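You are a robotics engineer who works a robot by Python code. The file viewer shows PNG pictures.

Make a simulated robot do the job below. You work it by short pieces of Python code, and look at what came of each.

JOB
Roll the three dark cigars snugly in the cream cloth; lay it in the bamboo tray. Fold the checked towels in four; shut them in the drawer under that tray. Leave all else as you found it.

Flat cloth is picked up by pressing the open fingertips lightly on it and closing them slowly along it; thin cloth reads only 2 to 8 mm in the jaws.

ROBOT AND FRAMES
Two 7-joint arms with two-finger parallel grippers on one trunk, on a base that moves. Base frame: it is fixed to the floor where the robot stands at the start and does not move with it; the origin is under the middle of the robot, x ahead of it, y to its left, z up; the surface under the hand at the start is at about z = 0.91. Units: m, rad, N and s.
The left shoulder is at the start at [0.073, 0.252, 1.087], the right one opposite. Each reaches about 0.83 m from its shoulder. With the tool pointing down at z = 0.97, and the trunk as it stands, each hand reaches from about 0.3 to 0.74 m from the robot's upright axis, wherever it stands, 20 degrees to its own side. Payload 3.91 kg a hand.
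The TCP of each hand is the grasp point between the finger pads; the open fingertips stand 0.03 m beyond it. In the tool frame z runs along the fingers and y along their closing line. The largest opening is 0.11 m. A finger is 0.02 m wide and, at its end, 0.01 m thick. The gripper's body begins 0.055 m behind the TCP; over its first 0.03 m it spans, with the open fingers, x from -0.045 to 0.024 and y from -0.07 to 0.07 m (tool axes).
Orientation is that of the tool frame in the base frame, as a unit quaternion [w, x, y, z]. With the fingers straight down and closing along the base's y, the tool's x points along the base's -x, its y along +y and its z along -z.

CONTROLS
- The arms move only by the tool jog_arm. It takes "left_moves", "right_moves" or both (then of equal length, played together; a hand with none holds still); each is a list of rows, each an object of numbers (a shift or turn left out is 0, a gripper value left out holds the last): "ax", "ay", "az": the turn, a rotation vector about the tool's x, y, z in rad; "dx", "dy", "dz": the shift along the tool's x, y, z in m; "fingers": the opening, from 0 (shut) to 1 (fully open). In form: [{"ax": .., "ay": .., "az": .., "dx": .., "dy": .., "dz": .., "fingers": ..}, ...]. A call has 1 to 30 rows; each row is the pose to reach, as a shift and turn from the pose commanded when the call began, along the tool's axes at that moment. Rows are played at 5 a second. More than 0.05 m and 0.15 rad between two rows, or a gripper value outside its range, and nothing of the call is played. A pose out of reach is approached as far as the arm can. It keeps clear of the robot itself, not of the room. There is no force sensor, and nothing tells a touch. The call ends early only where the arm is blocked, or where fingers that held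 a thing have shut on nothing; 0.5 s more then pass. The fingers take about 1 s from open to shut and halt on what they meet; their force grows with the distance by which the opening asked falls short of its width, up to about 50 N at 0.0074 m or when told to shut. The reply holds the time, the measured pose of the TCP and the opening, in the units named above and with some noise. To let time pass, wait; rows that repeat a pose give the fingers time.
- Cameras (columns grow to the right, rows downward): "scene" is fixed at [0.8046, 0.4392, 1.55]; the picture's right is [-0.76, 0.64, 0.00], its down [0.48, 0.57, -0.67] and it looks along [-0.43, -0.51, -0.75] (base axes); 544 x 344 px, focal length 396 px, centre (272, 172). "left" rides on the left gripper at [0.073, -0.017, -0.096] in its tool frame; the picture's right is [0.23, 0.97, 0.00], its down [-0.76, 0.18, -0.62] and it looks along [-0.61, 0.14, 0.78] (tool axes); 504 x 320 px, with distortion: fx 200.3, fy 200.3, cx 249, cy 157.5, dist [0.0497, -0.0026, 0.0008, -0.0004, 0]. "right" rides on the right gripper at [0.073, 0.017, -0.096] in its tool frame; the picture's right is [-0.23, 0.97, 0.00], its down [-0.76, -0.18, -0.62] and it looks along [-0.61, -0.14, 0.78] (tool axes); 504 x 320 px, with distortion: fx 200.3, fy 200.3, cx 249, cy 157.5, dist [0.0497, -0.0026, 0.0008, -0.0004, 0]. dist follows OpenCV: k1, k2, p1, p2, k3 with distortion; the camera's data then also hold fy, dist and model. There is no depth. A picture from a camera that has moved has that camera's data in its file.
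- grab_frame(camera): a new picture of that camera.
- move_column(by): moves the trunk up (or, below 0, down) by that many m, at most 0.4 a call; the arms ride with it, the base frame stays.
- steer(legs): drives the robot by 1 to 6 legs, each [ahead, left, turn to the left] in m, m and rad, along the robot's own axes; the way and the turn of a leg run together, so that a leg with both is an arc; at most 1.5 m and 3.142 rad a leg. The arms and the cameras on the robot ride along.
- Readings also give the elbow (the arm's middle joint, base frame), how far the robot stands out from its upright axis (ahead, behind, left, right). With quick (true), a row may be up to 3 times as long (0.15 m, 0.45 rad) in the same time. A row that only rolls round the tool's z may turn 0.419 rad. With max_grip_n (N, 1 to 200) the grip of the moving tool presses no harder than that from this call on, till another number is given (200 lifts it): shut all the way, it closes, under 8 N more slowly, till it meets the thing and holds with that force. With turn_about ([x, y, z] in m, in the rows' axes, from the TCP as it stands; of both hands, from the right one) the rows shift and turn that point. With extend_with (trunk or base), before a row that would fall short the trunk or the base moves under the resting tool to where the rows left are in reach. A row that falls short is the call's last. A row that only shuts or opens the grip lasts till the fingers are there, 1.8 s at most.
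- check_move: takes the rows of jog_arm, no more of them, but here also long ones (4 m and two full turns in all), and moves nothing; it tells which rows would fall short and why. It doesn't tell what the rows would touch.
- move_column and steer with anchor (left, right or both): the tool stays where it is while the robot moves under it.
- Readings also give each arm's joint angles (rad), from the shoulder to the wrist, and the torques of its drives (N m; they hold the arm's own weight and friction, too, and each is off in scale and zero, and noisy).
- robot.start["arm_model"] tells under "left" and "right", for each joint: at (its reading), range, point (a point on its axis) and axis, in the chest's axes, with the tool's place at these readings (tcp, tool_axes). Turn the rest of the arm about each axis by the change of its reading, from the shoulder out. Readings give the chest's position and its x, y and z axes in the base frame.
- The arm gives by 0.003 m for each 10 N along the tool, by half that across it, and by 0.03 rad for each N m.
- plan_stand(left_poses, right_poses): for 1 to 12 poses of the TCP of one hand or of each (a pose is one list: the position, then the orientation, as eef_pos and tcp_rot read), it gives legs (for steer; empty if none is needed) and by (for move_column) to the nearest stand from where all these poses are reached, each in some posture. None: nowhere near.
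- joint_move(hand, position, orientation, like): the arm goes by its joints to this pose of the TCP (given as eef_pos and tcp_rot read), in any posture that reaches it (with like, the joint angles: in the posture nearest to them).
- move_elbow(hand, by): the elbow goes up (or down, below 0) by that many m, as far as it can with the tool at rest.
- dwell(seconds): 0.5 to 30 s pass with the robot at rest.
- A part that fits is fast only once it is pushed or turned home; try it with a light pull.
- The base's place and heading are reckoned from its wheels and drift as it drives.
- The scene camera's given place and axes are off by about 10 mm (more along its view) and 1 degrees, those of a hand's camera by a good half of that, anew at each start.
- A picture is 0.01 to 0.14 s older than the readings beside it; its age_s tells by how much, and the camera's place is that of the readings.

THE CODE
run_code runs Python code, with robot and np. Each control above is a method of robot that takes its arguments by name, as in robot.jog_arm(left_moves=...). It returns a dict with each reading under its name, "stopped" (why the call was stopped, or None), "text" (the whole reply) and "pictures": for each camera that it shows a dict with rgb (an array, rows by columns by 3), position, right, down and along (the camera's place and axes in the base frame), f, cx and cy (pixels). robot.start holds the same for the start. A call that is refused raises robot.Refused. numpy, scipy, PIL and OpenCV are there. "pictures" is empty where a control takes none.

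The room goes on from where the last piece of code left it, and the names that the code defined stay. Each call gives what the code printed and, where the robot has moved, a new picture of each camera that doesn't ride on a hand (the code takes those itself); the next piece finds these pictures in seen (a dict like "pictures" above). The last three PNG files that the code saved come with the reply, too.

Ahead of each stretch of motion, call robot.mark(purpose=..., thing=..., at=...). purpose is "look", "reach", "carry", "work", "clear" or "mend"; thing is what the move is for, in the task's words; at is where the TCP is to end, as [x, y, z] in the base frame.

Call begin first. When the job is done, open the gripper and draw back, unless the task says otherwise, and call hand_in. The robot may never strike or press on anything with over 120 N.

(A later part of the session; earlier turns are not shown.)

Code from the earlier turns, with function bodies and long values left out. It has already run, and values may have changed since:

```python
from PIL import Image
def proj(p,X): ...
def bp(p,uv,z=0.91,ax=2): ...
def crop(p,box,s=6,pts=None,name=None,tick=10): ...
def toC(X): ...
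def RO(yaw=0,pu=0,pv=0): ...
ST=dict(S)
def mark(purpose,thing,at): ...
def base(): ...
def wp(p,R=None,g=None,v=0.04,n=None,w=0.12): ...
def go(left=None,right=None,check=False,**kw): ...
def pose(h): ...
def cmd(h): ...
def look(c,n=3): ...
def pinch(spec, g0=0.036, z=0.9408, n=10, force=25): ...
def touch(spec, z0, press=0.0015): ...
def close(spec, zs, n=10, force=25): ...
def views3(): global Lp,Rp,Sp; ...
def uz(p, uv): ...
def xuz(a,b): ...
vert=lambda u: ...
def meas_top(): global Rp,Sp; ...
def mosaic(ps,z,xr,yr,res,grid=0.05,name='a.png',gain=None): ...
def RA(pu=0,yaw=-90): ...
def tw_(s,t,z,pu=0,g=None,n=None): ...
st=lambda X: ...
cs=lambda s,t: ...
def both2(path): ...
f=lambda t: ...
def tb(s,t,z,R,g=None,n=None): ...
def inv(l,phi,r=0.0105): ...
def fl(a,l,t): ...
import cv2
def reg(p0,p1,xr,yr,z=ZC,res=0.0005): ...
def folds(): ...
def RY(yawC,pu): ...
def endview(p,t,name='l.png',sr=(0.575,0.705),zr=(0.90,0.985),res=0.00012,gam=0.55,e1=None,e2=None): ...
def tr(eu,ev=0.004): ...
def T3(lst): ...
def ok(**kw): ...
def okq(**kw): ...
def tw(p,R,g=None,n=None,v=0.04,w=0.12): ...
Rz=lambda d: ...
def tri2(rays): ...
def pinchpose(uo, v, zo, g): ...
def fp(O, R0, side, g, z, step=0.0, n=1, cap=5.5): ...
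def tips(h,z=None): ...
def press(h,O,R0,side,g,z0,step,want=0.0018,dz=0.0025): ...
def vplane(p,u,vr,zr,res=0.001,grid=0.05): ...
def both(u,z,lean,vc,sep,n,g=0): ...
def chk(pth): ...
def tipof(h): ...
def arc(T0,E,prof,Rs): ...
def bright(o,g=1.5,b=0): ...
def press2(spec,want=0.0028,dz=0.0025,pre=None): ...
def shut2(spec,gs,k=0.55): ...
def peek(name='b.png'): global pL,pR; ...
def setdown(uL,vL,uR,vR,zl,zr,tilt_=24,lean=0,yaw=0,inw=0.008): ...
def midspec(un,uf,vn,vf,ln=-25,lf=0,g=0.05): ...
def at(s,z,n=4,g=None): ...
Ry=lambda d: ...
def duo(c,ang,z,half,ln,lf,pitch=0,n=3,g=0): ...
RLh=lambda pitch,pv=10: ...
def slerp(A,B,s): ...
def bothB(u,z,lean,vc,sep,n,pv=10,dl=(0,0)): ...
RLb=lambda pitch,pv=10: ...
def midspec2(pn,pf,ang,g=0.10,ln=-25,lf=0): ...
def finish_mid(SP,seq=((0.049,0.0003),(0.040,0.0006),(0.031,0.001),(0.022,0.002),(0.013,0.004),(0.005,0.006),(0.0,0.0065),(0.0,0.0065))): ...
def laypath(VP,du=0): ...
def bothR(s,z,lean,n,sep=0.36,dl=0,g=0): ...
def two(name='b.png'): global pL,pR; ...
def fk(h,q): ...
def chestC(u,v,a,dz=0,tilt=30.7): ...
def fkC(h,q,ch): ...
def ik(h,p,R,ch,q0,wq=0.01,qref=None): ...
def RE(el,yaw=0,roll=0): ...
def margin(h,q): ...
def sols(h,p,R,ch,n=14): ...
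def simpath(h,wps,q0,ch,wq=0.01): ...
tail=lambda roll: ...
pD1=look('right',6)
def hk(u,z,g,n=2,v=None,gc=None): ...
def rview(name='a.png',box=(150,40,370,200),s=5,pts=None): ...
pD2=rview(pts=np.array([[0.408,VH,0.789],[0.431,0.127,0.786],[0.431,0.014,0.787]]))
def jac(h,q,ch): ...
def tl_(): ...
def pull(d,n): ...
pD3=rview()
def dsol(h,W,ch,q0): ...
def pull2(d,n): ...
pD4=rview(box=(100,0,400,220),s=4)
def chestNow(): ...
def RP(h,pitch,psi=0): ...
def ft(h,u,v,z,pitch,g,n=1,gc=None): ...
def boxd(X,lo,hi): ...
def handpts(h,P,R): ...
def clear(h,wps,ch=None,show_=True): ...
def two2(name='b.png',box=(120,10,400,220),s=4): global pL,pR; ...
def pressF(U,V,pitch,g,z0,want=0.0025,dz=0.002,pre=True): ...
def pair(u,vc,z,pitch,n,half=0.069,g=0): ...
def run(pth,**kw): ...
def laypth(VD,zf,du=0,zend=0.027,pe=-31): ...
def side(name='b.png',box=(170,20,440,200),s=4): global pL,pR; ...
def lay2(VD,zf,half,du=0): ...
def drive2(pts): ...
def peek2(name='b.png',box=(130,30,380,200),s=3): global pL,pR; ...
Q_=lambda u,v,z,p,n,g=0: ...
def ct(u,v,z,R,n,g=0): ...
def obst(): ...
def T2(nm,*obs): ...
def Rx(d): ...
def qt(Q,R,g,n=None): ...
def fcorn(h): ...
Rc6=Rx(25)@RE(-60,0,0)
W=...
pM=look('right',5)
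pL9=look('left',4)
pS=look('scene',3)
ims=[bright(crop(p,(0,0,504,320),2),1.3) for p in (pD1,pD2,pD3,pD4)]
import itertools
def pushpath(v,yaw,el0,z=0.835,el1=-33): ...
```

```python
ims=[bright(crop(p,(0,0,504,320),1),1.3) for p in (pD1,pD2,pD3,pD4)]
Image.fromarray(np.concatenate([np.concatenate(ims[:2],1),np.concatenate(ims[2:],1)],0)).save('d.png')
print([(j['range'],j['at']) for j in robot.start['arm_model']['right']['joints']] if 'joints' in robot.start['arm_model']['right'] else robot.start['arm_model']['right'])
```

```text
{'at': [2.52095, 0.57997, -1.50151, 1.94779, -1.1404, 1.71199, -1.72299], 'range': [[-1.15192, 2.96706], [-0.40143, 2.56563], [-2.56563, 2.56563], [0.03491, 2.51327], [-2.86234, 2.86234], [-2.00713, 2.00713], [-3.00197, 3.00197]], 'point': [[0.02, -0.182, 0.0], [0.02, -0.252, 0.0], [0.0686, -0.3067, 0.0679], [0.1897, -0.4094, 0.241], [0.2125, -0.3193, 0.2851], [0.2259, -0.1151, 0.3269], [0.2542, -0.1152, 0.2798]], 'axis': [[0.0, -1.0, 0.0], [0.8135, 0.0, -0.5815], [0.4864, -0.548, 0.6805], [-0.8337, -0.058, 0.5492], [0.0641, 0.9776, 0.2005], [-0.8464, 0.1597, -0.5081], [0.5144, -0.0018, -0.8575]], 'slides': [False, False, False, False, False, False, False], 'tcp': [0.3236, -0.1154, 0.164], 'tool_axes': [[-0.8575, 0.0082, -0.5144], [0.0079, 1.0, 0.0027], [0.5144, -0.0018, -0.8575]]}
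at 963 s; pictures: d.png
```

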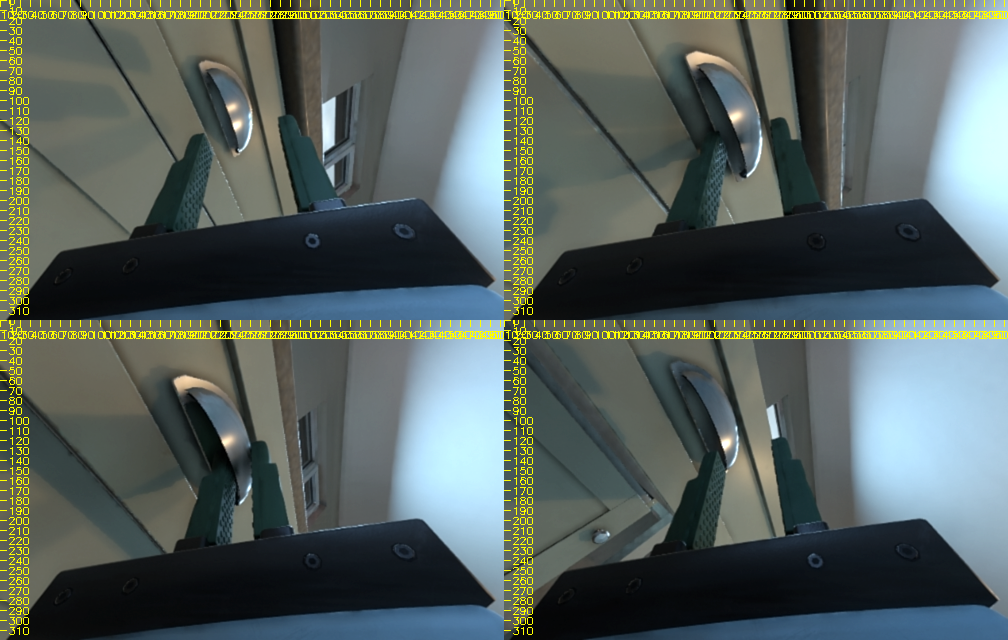

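```python
def Ror(lean,tilt,roll): return Rx(tilt)@RE(-90+lean,0,0)@Rz(roll)
def pushpath(v,l0,t0,r0,l1,t1,r1,z=0.82):
    R0=Ror(l0,t0,r0); Rm=Ror(l0+(l1-l0)*0.35,t0+(t1-t0)*0.45,r0+(r1-r0)*0.45); R2=Ror(l1,t1,r1)
    return [tw([0.05,v+0.02,0.925],R0,0),tw([-0.03,v,0.90],R0,0),tw([-0.025,v,z],R0,0),tw([0.16,v-0.003,z+0.001],Rm,0),tw([0.36,v-0.007,z+0.003],R2,0),tw([0.425,v-0.008,z+0.004],R2,0)]
import re
for v,(l0,t0),(l1,t1),r in itertools.product((-0.07,-0.12),((20,10),(20,25)),((48,20),(48,40),(52,60)),(0,-30)):
    t=okq(right=pushpath(v,l0,t0,r,l1,t1,r)); print(v,l0,t0,l1,t1,r,t[:150].replace('right hand would fall short:',''))
```

```text
-0.07 20 10 48 20 0  row 5, 6, 7, 8, 9, 10 (row 5: joint 4 at its end (1 is at the shoulder); short by 0.012 m and 0.0 rad; another posture of
-0.07 20 10 48 20 -30  row 5, 6, 7, 8, 9, 10 (row 5: joint 4 at its end (1 is at the shoulder); short by 0.018 m and 0.035 rad; another posture 
-0.07 20 10 48 40 0  row 5, 6, 7, 8, 9, 10 (row 5: joint 4 at its end (1 is at the shoulder); short by 0.012 m and 0.0 rad; another posture of
-0.07 20 10 48 40 -30  row 5, 6, 7, 8, 9, 10 (row 5: joint 4 at its end (1 is at the shoulder); short by 0.018 m and 0.035 rad; another posture 
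-0.07 20 10 52 60 0  row 5, 6, 7, 8, 9, 10, 17, 18, 19, 20, 21, 22, 23, 24 (row 5: joint 4 at its end (1 is at the shoulder); short by 0.012 m
-0.07 20 10 52 60 -30  row 5, 6, 7, 8, 9, 10, 17, 18 (row 5: joint 4 at its end (1 is at the shoulder); short by 0.018 m and 0.035 rad; another 
-0.07 20 25 48 20 0 OK
-0.07 20 25 48 20 -30 OK
-0.07 20 25 48 40 0  row 20, 21, 22, 23, 24 (row 20: joint 1 at its end (1 is at the shoulder); short by 0.03 m and 0.052 rad; another posture
-0.07 20 25 48 40 -30  row 20, 21, 22, 23, 24 (row 20: joint 1 at its end (1 is at the shoulder); short by 0.03 m and 0.052 rad; another posture
-0.07 20 25 52 60 0  row 18, 19, 20, 21, 22, 23, 24 (row 18: joint 1 at its end (1 is at the shoulder); short by 0.007 m and 0.017 rad; anothe
-0.07 20 25 52 60 -30  row 18, 19, 20, 21, 22, 23, 24 (row 18: joint 1 at its end (1 is at the shoulder); short by 0.007 m and 0.017 rad; anothe
-0.12 20 10 48 20 0 OK
-0.12 20 10 48 20 -30 OK
-0.12 20 10 48 40 0  row 19, 20, 21, 22, 23, 24, 25 (row 19: joint 7 at its end (1 is at the shoulder); short by 0.038 m and 0.087 rad; anothe
-0.12 20 10 48 40 -30  row 21, 22, 23, 24, 25 (row 21: joint 1 at its end (1 is at the shoulder); short by 0.017 m and 0.035 rad; another postur
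-0.12 20 10 52 60 0  row 20, 21, 22, 23, 24, 25 (row 20: joint 1 at its end (1 is at the shoulder); short by 0.023 m and 0.07 rad; another pos
-0.12 20 10 52 60 -30  row 20, 21, 22, 23, 24, 25 (row 20: joint 1 at its end (1 is at the shoulder); short by 0.023 m and 0.07 rad; another pos
-0.12 20 25 48 20 0  row 8, 9, 10, 11, 12, 13, 14, 15, 16 (row 8: joint 7 at its end (1 is at the shoulder); short by 0.03 m and 0.0 rad; anot
-0.12 20 25 48 20 -30  row 20, 21, 22, 23, 24, 25 (row 20: joint 1, 7 at its end (1 is at the shoulder); short by 0.02 m and 0.035 rad; another 
-0.12 20 25 48 40 0  row 8, 9, 10, 11, 12, 13, 14, 15, 16, 17, 18, 19, 20, 21, 22, 23, 24, 25 (row 8: joint 7 at its end (1 is at the shoulder
-0.12 20 25 48 40 -30  row 21, 22, 23, 24, 25 (row 21: joint 1 at its end (1 is at the shoulder); short by 0.03 m and 0.052 rad; another posture
-0.12 20 25 52 60 0  row 8, 9, 10, 11, 12, 13, 14, 15, 16, 17, 18, 19, 20, 21, 22, 23, 24, 25 (row 8: joint 7 at its end (1 is at the shoulder
-0.12 20 25 52 60 -30  row 19, 20, 21, 22, 23, 24, 25 (row 19: joint 1 at its end (1 is at the shoulder); short by 0.007 m and 0.017 rad; anothe
at 963 s; pictures: scene
```

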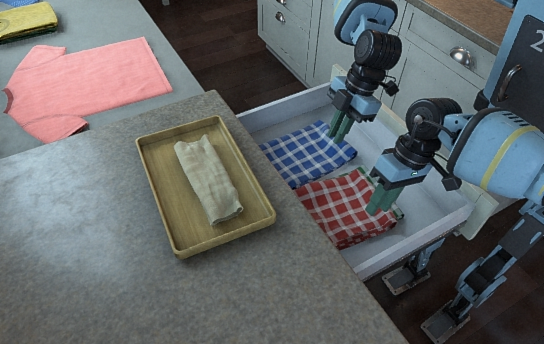

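```python
def lead(u,v,z,R,n=None,vv=0.04): return tw(np.array([u,v,z])+0.01*R[:,0],R,0,n=n,v=vv)
def pp(v,t0,l1,t1,z=0.815):
    R0=Ror(20,t0,0); Rm=Ror(20+(l1-20)*0.35,t0+(t1-t0)*0.45,0); R2=Ror(l1,t1,0)
    a=[lead(0.06,v+0.02,0.93,R0),lead(-0.026,v,0.90,R0,n=3),lead(-0.02,v,z,R0,n=3)]
    b=[lead(0.012,v,z,R0,n=3),lead(0.17,v-0.003,z+0.001,Rm,n=7),lead(0.37,v-0.007,z+0.003,R2,n=9),lead(0.405,v-0.0075,z+0.003,R2,n=3)]
    c=[lead(0.44,v-0.008,z+0.004,R2,n=3)]
    return a,b,c,R2
for v,t0,l1,t1 in [(-0.07,25,54,20),(-0.08,22,54,22),(-0.09,18,54,22),(-0.08,22,52,18),(-0.09,20,52,25)]:
    a,b,c,R2=pp(v,t0,l1,t1); print(v,t0,l1,t1,okq(right=a+b+c)[:150])
    hp=handpts('right',c[0]['p'],R2); print('   end clearance to counter',round(float(boxd(hp,*obst()['counter']).min()),3))
a,b,c,R2=pp(-0.08,22,54,22); clear('right',a)
Lr=[wp([0.25,0.33,0.985],Ry(-12)@Rz(-90)@RO(0,2,0),0.07),wp([0.25,0.44,1.02],Ry(-5)@Rz(-90)@RO(0,0,0),0.11)]
print(okq(left=Lr)); clear('left',Lr)
```

```text
-0.07 25 54 20 OK
   end clearance to counter 0.013
-0.08 22 54 22 OK
   end clearance to counter 0.013
-0.09 18 54 22 OK
   end clearance to counter 0.013
-0.08 22 52 18 OK
   end clearance to counter 0.01
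-0.09 20 52 25 OK
   end clearance to counter 0.01
right 12 {('front', 'hand'): (0.016, 11), ('sideR', 'hand'): (0.038, 11)}
OK
left 6 {}
at 963 s; pictures: scene
```

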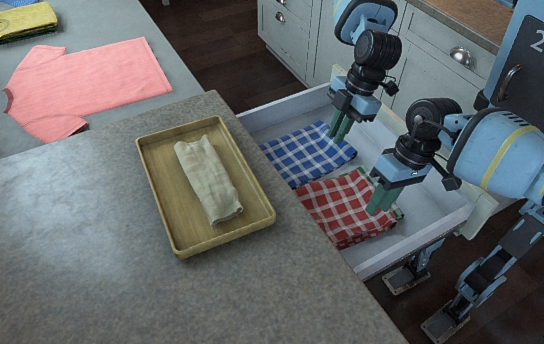

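```python
def pp(v,l0,t0,l1,t1,z=0.82,r0=0,r1=0):
    R0=Ror(l0,t0,r0); Rm=Ror(l0+(l1-l0)*0.4,t0+(t1-t0)*0.45,(r0+r1)/2); R2=Ror(l1,t1,r1)
    a=[lead(0.06,v+0.02,0.93,R0),lead(-0.024,v,0.90,R0,n=3),lead(-0.016,v,z,R0,n=3)]
    b=[lead(0.014,v,z,R0,n=3),lead(0.17,v-0.003,z-0.001,Rm,n=7),lead(0.37,v-0.007,z-0.003,R2,n=9),lead(0.405,v-0.0075,z-0.003,R2,n=3)]
    c=[lead(0.435,v-0.008,z-0.003,R2,n=3)]
    return a,b,c,R2
def dense(h,P,R):
    L=[[x,y,z] for x in np.linspace(-0.045,0.024,5) for y in np.linspace(-0.07,0.07,9) for z in (-0.055,-0.07,-0.085)]
    return np.r_[P+np.array(L)@R.T,handpts(h,P,R)]
for v,l0,t0,l1,t1,r0,r1 in [(-0.10,30,20,58,22,0,0),(-0.12,30,15,58,22,0,0),(-0.12,30,20,58,22,-20,-15),(-0.10,28,22,56,22,-20,-15),(-0.13,32,15,56,24,-15,-15),(-0.09,28,25,56,22,-25,-15),(-0.11,26,18,56,22,-10,-15)]:
    a,b,c,R2=pp(v,l0,t0,l1,t1,0.82,r0,r1); t=okq(right=a+b+c)
    w=b[0]; d0=boxd(dense('right',w['p'],w['R']),[0.006,-0.215,0.72],[0.03,0.385,0.873]).min()
    d1=boxd(dense('right',c[0]['p'],R2),*obst()['counter']).min()
    print(v,l0,t0,l1,t1,r0,r1,round(float(d0),3),round(float(d1),3),t[:170].replace('right hand would fall short:',''))
```

```text
-0.1 30 20 58 22 0 0 0.01 0.024  row 15, 16, 17, 18, 19, 20, 21, 22, 23, 24, 25, 26, 27, 28, 29, 30 (row 15: joint 3, 5 at its end (1 is at the shoulder); short by 0.011 m an
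-0.12 30 15 58 22 0 0 0.017 0.024  row 16, 17, 18, 19, 20, 21, 22, 23, 24, 25, 26, 27, 28, 29, 30 (row 16: joint 3, 5 at its end (1 is at the shoulder); short by 0.021 m and 0.
-0.12 30 20 58 22 -20 -15 0.014 0.015  row 16, 17, 18, 19, 20, 21, 22, 23, 24, 25, 26, 27, 28, 29, 30 (row 16: joint 3, 5 at its end (1 is at the shoulder); short by 0.008 m and 0.
-0.1 28 22 56 22 -20 -15 0.011 0.011  row 17, 18, 19, 20, 21, 22, 23, 24, 25, 26, 27, 28, 29, 30 (row 17: joint 3, 5 at its end (1 is at the shoulder); short by 0.025 m and 0.035 
-0.13 32 15 56 24 -15 -15 0.02 0.011  row 16, 17, 18, 19, 20, 21, 22, 23, 24, 25, 26, 27, 28, 29, 30 (row 16: joint 3, 5 at its end (1 is at the shoulder); short by 0.02 m and 0.0
-0.09 28 25 56 22 -25 -15 0.005 0.011  row 16, 17, 18, 19, 20, 21, 22, 23, 24, 25, 26, 27, 28, 29, 30 (row 16: joint 3, 5 at its end (1 is at the shoulder); short by 0.012 m and 0.
-0.11 26 18 56 22 -10 -15 0.012 0.011  row 18, 19, 20, 21, 22, 23, 24, 25, 26, 27, 28, 29, 30 (row 18: joint 3, 5 at its end (1 is at the shoulder); short by 0.047 m and 0.07 rad;
at 963 s; pictures: scene
```

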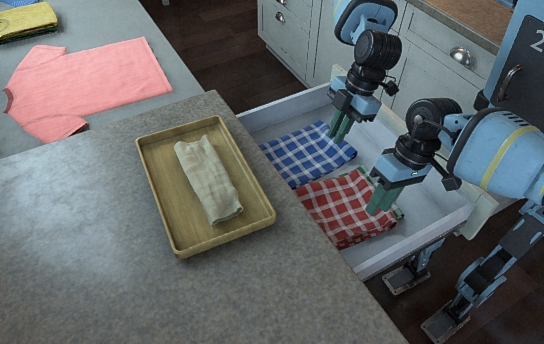

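```python
def pp(v,l0,t0,lm,tm,l1,t1,z=0.822,r0=0,r1=0):
    R0=Ror(l0,t0,r0); Rm=Ror(lm,tm,(r0+r1)/2); R2=Ror(l1,t1,r1)
    a=[lead(0.06,v+0.02,0.93,R0),lead(-0.024,v,0.90,R0,n=3),lead(-0.016,v,z,R0,n=3)]
    b=[lead(0.014,v,z,R0,n=3),lead(0.21,v-0.004,z-0.001,Rm,n=8),lead(0.375,v-0.007,z-0.005,R2,n=8),lead(0.405,v-0.0075,z-0.005,R2,n=3)]
    c=[lead(0.435,v-0.008,z-0.005,R2,n=3)]
    return a,b,c,R2
res=[]
for prm in [(-0.11,26,16,30,20,56,22,0.822,5,0),(-0.11,24,14,28,20,56,22,0.824,8,0),(-0.10,25,20,30,22,56,22,0.824,10,0),(-0.12,26,12,28,20,56,24,0.822,5,0),(-0.09,22,18,30,22,56,22,0.826,10,0),(-0.11,22,12,30,20,56,22,0.824,5,0),(-0.12,22,10,30,20,55,22,0.824,0,0)]:
    a,b,c,R2=pp(*prm); t=okq(right=a+b+c)
    w=b[0]; d0=boxd(dense('right',w['p'],w['R']),[0.006,-0.215,0.72],[0.03,0.385,0.873]).min()
    w=b[1]; dm=boxd(dense('right',w['p'],w['R']),[0.202,-0.215,0.72],[0.226,0.385,0.875]).min()
    d1=boxd(dense('right',c[0]['p'],R2),*obst()['counter']).min()
    print(prm,round(float(d0),3),round(float(dm),3),round(float(d1),3),t[:170].replace('right hand would fall short:',''))
```

```text
(-0.11, 26, 16, 30, 20, 56, 22, 0.822, 5, 0) 0.015 0.009 0.021 OK
(-0.11, 24, 14, 28, 20, 56, 22, 0.824, 8, 0) 0.019 0.009 0.021 OK
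(-0.1, 25, 20, 30, 22, 56, 22, 0.824, 10, 0) 0.01 0.01 0.021 OK
(-0.12, 26, 12, 28, 20, 56, 24, 0.822, 5, 0) 0.021 0.01 0.021 OK
(-0.09, 22, 18, 30, 22, 56, 22, 0.826, 10, 0) 0.013 0.011 0.021 OK
(-0.11, 22, 12, 30, 20, 56, 22, 0.824, 5, 0) 0.022 0.01 0.021 OK
(-0.12, 22, 10, 30, 20, 55, 22, 0.824, 0, 0) 0.024 0.012 0.02 OK
at 963 s; pictures: scene
```

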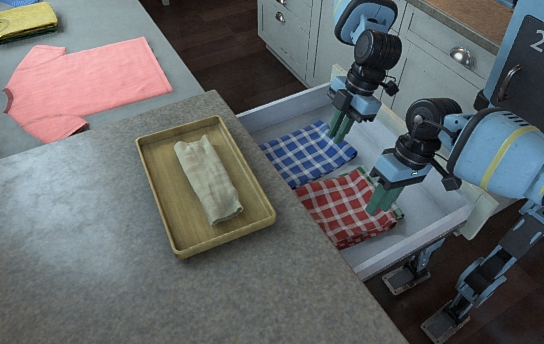

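```python
a,b,c,R2=pp(-0.115,25,12,31,18,56,22,0.824,5,0)
t=okq(right=a+b+c); print(t)
if t!='OK':
    a,b,c,R2=pp(-0.11,24,14,28,20,56,22,0.824,8,0); print(okq(right=a+b+c))
mark('reach','drawer under the tray',a[-1]['p'])
go(left=Lr,right=a[:2])
pN=look('right',4); pS=look('scene',2)
print(np.round(fcorn('right'),3))
im=bright(crop(pN,(0,0,504,320),2),1.4)
for X in ([0,-0.215,0.871],[0,-0.115,0.871],[0,0.0,0.871],[0,-0.115,0.824],[0,-0.115,0.726],[-0.02,0.075,0.81],[0,0,0.726]):
    x,y=proj(pN,[X])[0]
    if x>0: cv2.circle(im,(int(2*x),int(2*y)),4,(255,0,255),1)
Image.fromarray(im).save('b.png')
```

```text
OK
[[-0.042 -0.112  0.893]
 [-0.024 -0.116  0.901]
 [-0.043 -0.122  0.891]
 [-0.025 -0.125  0.899]
 [-0.042 -0.112  0.893]
 [-0.024 -0.116  0.901]
 [-0.042 -0.102  0.896]
 [-0.024 -0.106  0.904]]
at 965 s; pictures: scene, b.png
```

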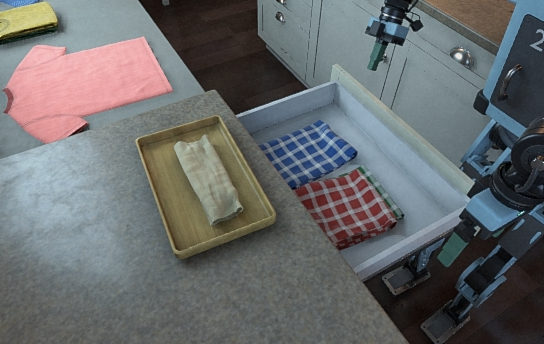

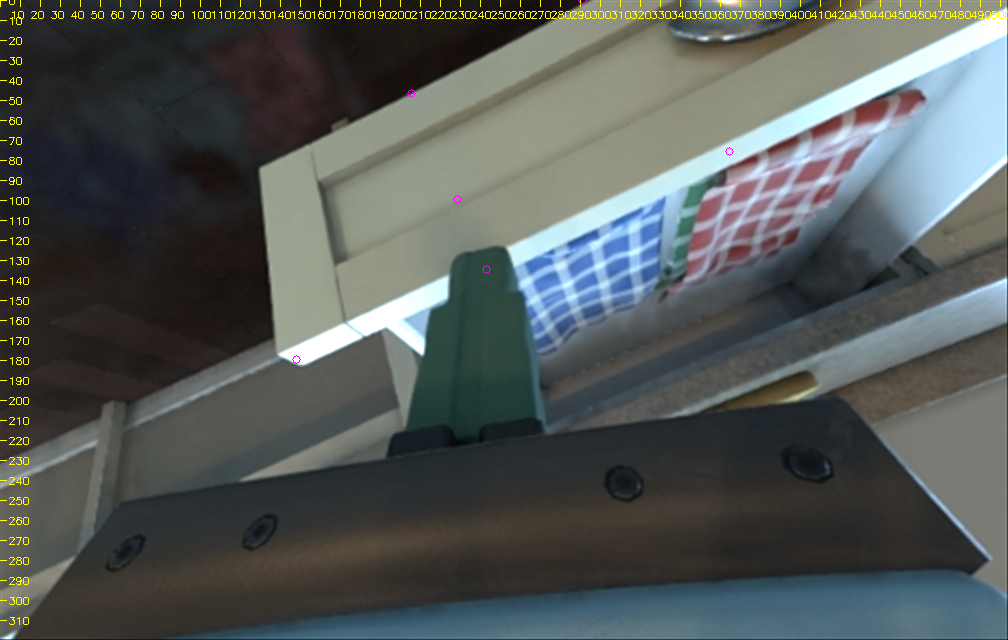

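```python
for uu in (-0.008,0.0):
    print(uu,np.round(bp(pN,np.array([[235,103],[222,139],[205,46],[138.5,177]]),uu,0),3).tolist())
a,b,c,R2=pp(-0.115,25,12,31,18,56,22,0.843,5,0)
a[2]=lead(-0.02,-0.115,0.843,a[2]['R'],n=2)
print(okq(right=a[2:]+b+c))
d1=boxd(dense('right',c[0]['p'],R2),*obst()['counter']).min(); print(d1)
P=c[0]['p']-[0.012,0,0]; F=np.array([P+x*R2[:,0]+y*R2[:,1]+z*R2[:,2] for x in(-0.012,) for y in(-0.015,0,0.015) for z in np.linspace(-0.055,0.03,15)]); print(boxd(F,*obst()['counter']).min())
```

```text
-0.008 [[-0.008, -0.11, 0.84], [-0.008, -0.133, 0.871], [-0.008, -0.115, 0.738], [-0.008, -0.218, 0.869]]
0.0 [[0.0, -0.11, 0.832], [0.0, -0.135, 0.865], [0.0, -0.116, 0.724], [0.0, -0.225, 0.863]]
OK
0.0208964420457024
0.012644781262998542
at 965 s; pictures: scene
```

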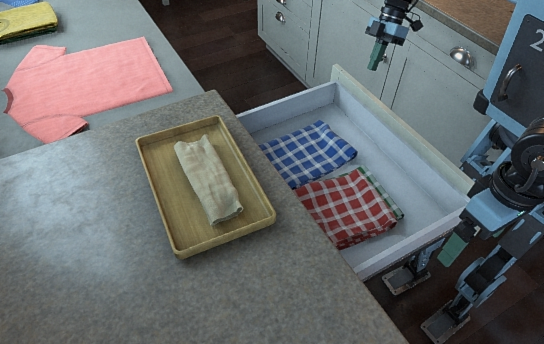

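```python
a,b,c,R2=pp(-0.115,25,12,31,18,56,22,0.847,5,0)
W=[lead(-0.02,-0.115,0.847,a[2]['R'],n=2),lead(0.008,-0.115,0.847,a[2]['R'],n=3)]+b[1:3]+[lead(0.395,-0.1225,0.842,R2,n=2)]
print(okq(right=W))
mark('work','drawer under the tray',W[-1]['p'])
try: go(right=W)
except RuntimeError as e: print(e)
print(np.round(pose('right')[0]-cmd('right')[0],4),np.round(fcorn('right')[[1,3,7]],4))
pN=look('right',4); pL=look('left',4)
Image.fromarray(np.concatenate([bright(crop(pN,(0,0,504,260),2),1.4),bright(crop(pL,(0,0,504,260),2),1.2)],0)).save('b.png')
```

```text
OK
[-0.0015  0.0006  0.0016] [[ 0.3935 -0.1219  0.8435]
 [ 0.3934 -0.1312  0.8398]
 [ 0.3935 -0.1126  0.8473]]
at 970 s; pictures: scene, b.png
```

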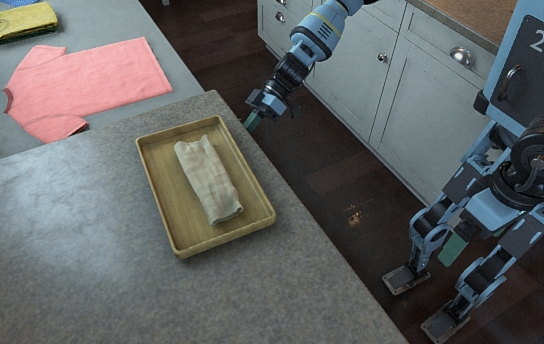

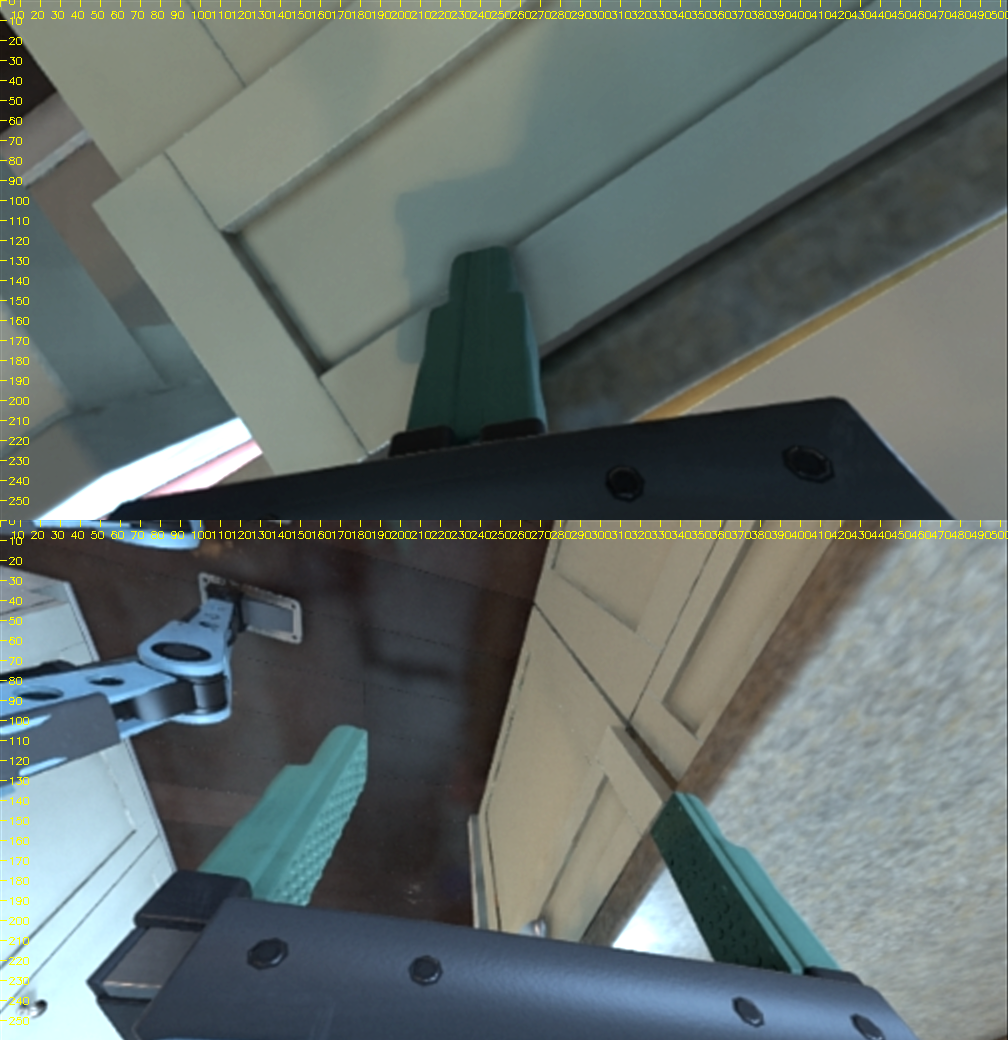

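```python
mark('work','drawer under the tray',lead(0.42,-0.123,0.842,R2)['p'])
for uu,n in ((0.412,3),(0.418,1),(0.423,1),(0.428,1),(0.433,1)):
    go(right=[lead(uu,-0.123,0.842,R2,n=n)])
    e=pose('right')[0]-cmd('right')[0]; print(uu,np.round(e,4),np.round(fcorn('right')[1],4),np.round(ST['right_joint torques'],1))
    if e[0]<-0.0045: break
pN=look('right',4); pL2=look('left',4)
Image.fromarray(np.concatenate([bright(crop(pL,(270,50,390,170),6),1.2),bright(crop(pL2,(270,50,390,170),6),1.2)],1)).save('a.png')
Image.fromarray(bright(crop(pN,(0,0,504,260),2),1.4)).save('b.png')
```

```text
0.412 [ 0.     -0.0002  0.0024] [ 0.412  -0.1232  0.8444] [13.2  9.4  6.2  1.3  0.1 -0.4  0. ]
0.418 [-0.0034 -0.0009  0.0022] [ 0.4146 -0.124   0.8442] [15.6  8.5  8.2  1.5  0.1 -0.7  0.1]
0.423 [-0.0083 -0.001   0.0024] [ 0.4147 -0.1239  0.8442] [19.   6.9 10.6 -0.8  0.  -0.6  0.1]
at 973 s; pictures: scene, a.png, b.png
```

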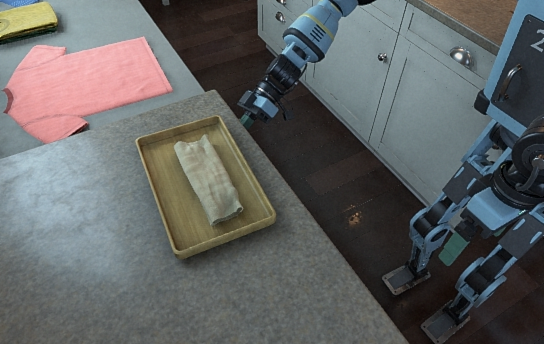

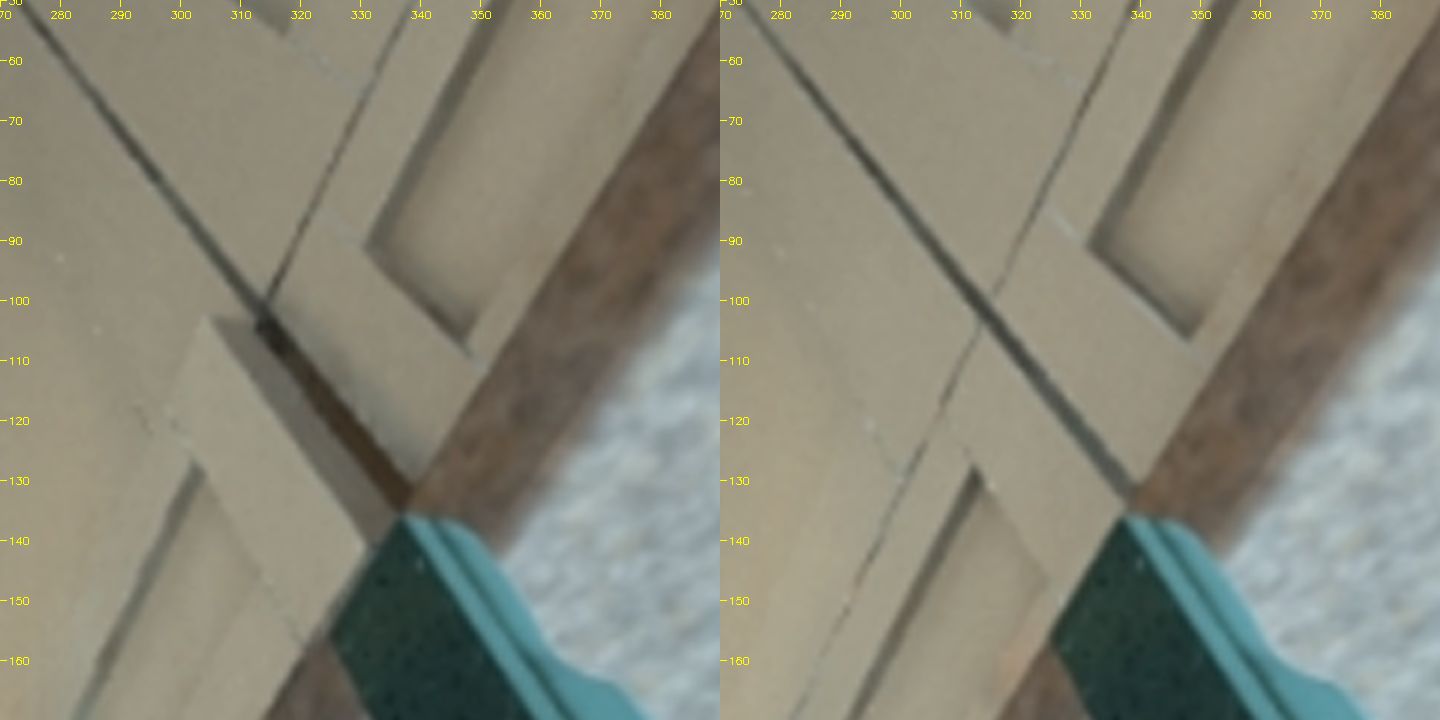

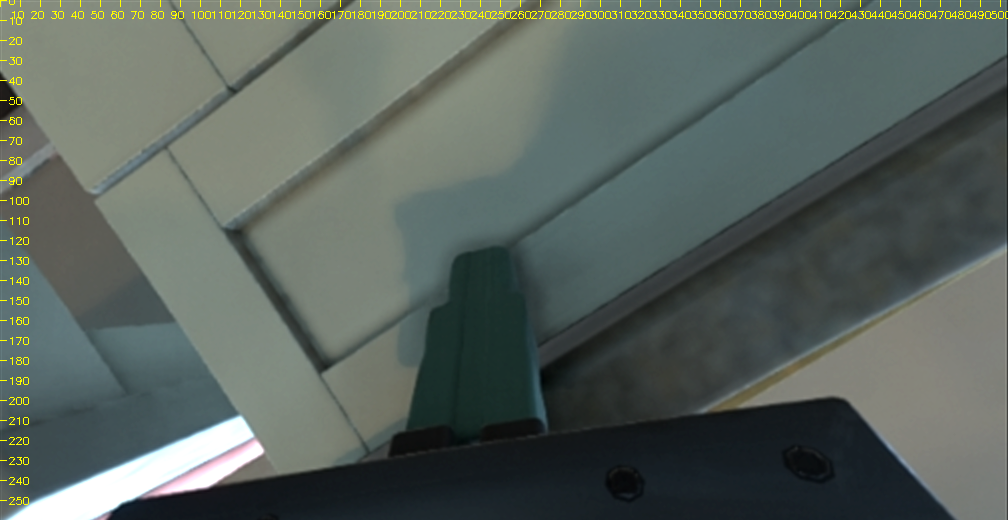

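```python
W=[lead(0.375,-0.123,0.85,R2,n=3),tw([0.30,-0.11,0.90],Ror(42,15,0),0.06,n=3),tw([0.27,-0.08,1.0],Ror(25,6,0),0.11,n=4)]
print(okq(right=W)); clear('right',W)
mark('clear','drawer under the tray',W[-1]['p'])
go(right=W,max_grip_n=200)
pN=look('right',4); pL3=look('left',4); pS=look('scene',3)
print(ST['left_finger_gap'],ST['right_finger_gap'])
Image.fromarray(np.concatenate([bright(crop(pL3,(270,50,390,170),6),1.2),bright(crop(pS,(130,110,250,230),6),1.2)],1)).save('a.png')
Image.fromarray(np.concatenate([bright(crop(pN,(0,0,504,260),2),1.4),bright(crop(pL3,(0,0,504,260),2),1.2)],0)).save('b.png')
p0=robot.start['pictures']['scene']
Image.fromarray(np.concatenate([np.asarray(p0['rgb']).astype(np.uint8),np.asarray(pS['rgb']).astype(np.uint8)],1)).save('c.png')
```

```text
OK
right 10 {('sideR', 'hand'): (0.005, 0), ('sideR', 'arm'): (0.039, 0), ('counter', 'hand'): (0.047, 0)}
0.1099 0.1099
at 975 s; pictures: scene, a.png, b.png, c.png
```

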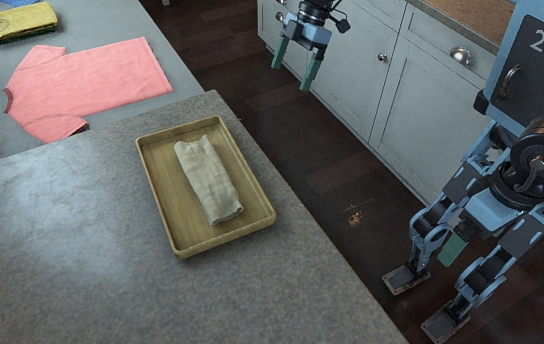

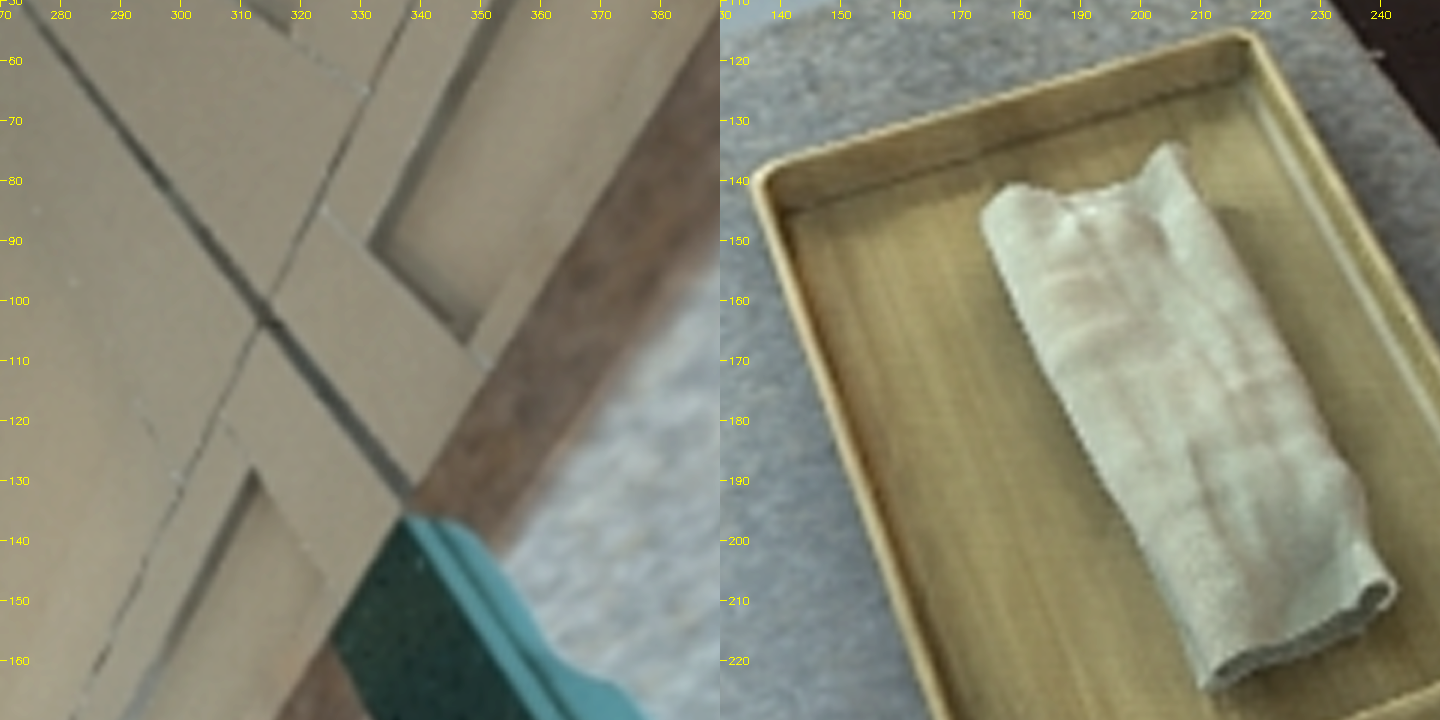

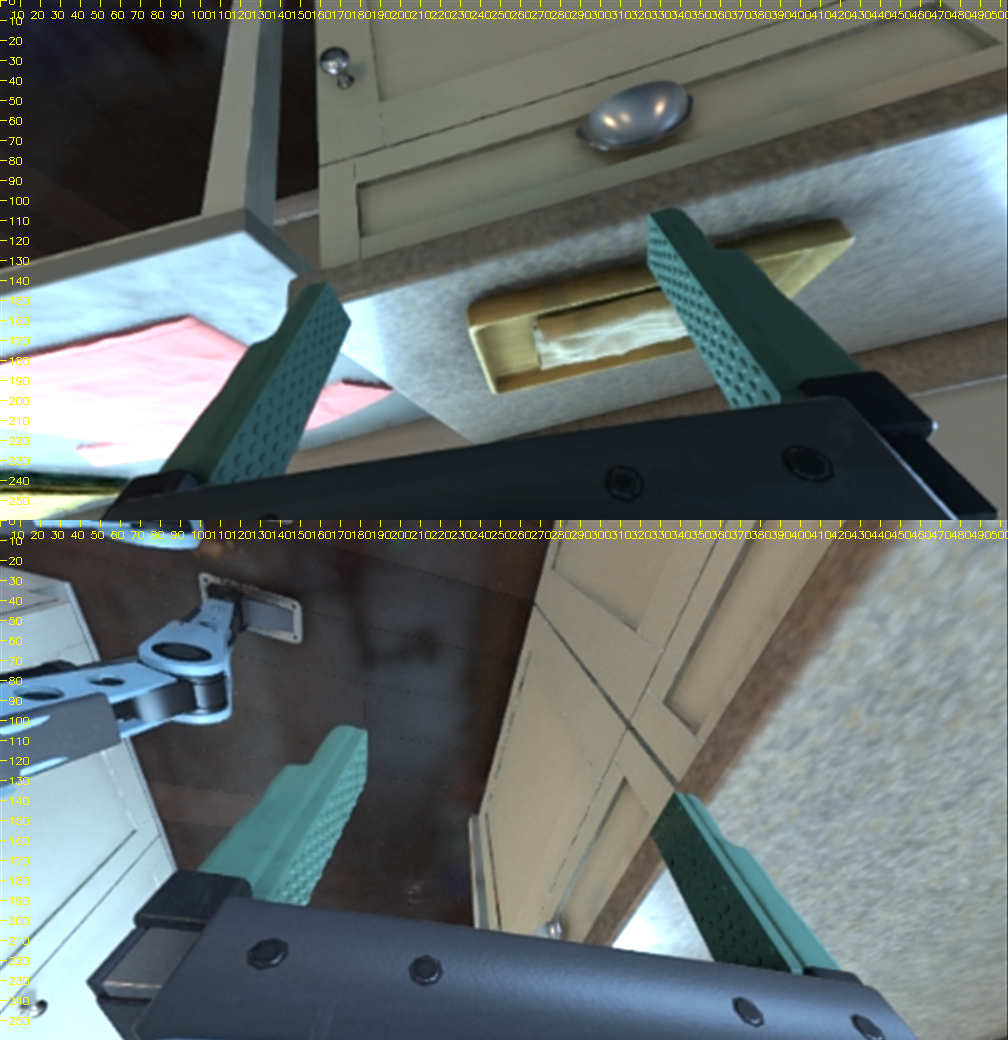

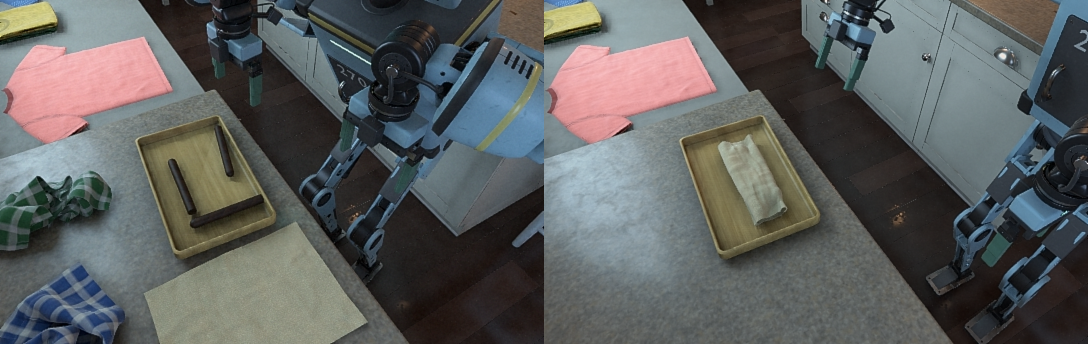

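Request:
hand_in()

```text
Handed in.
```

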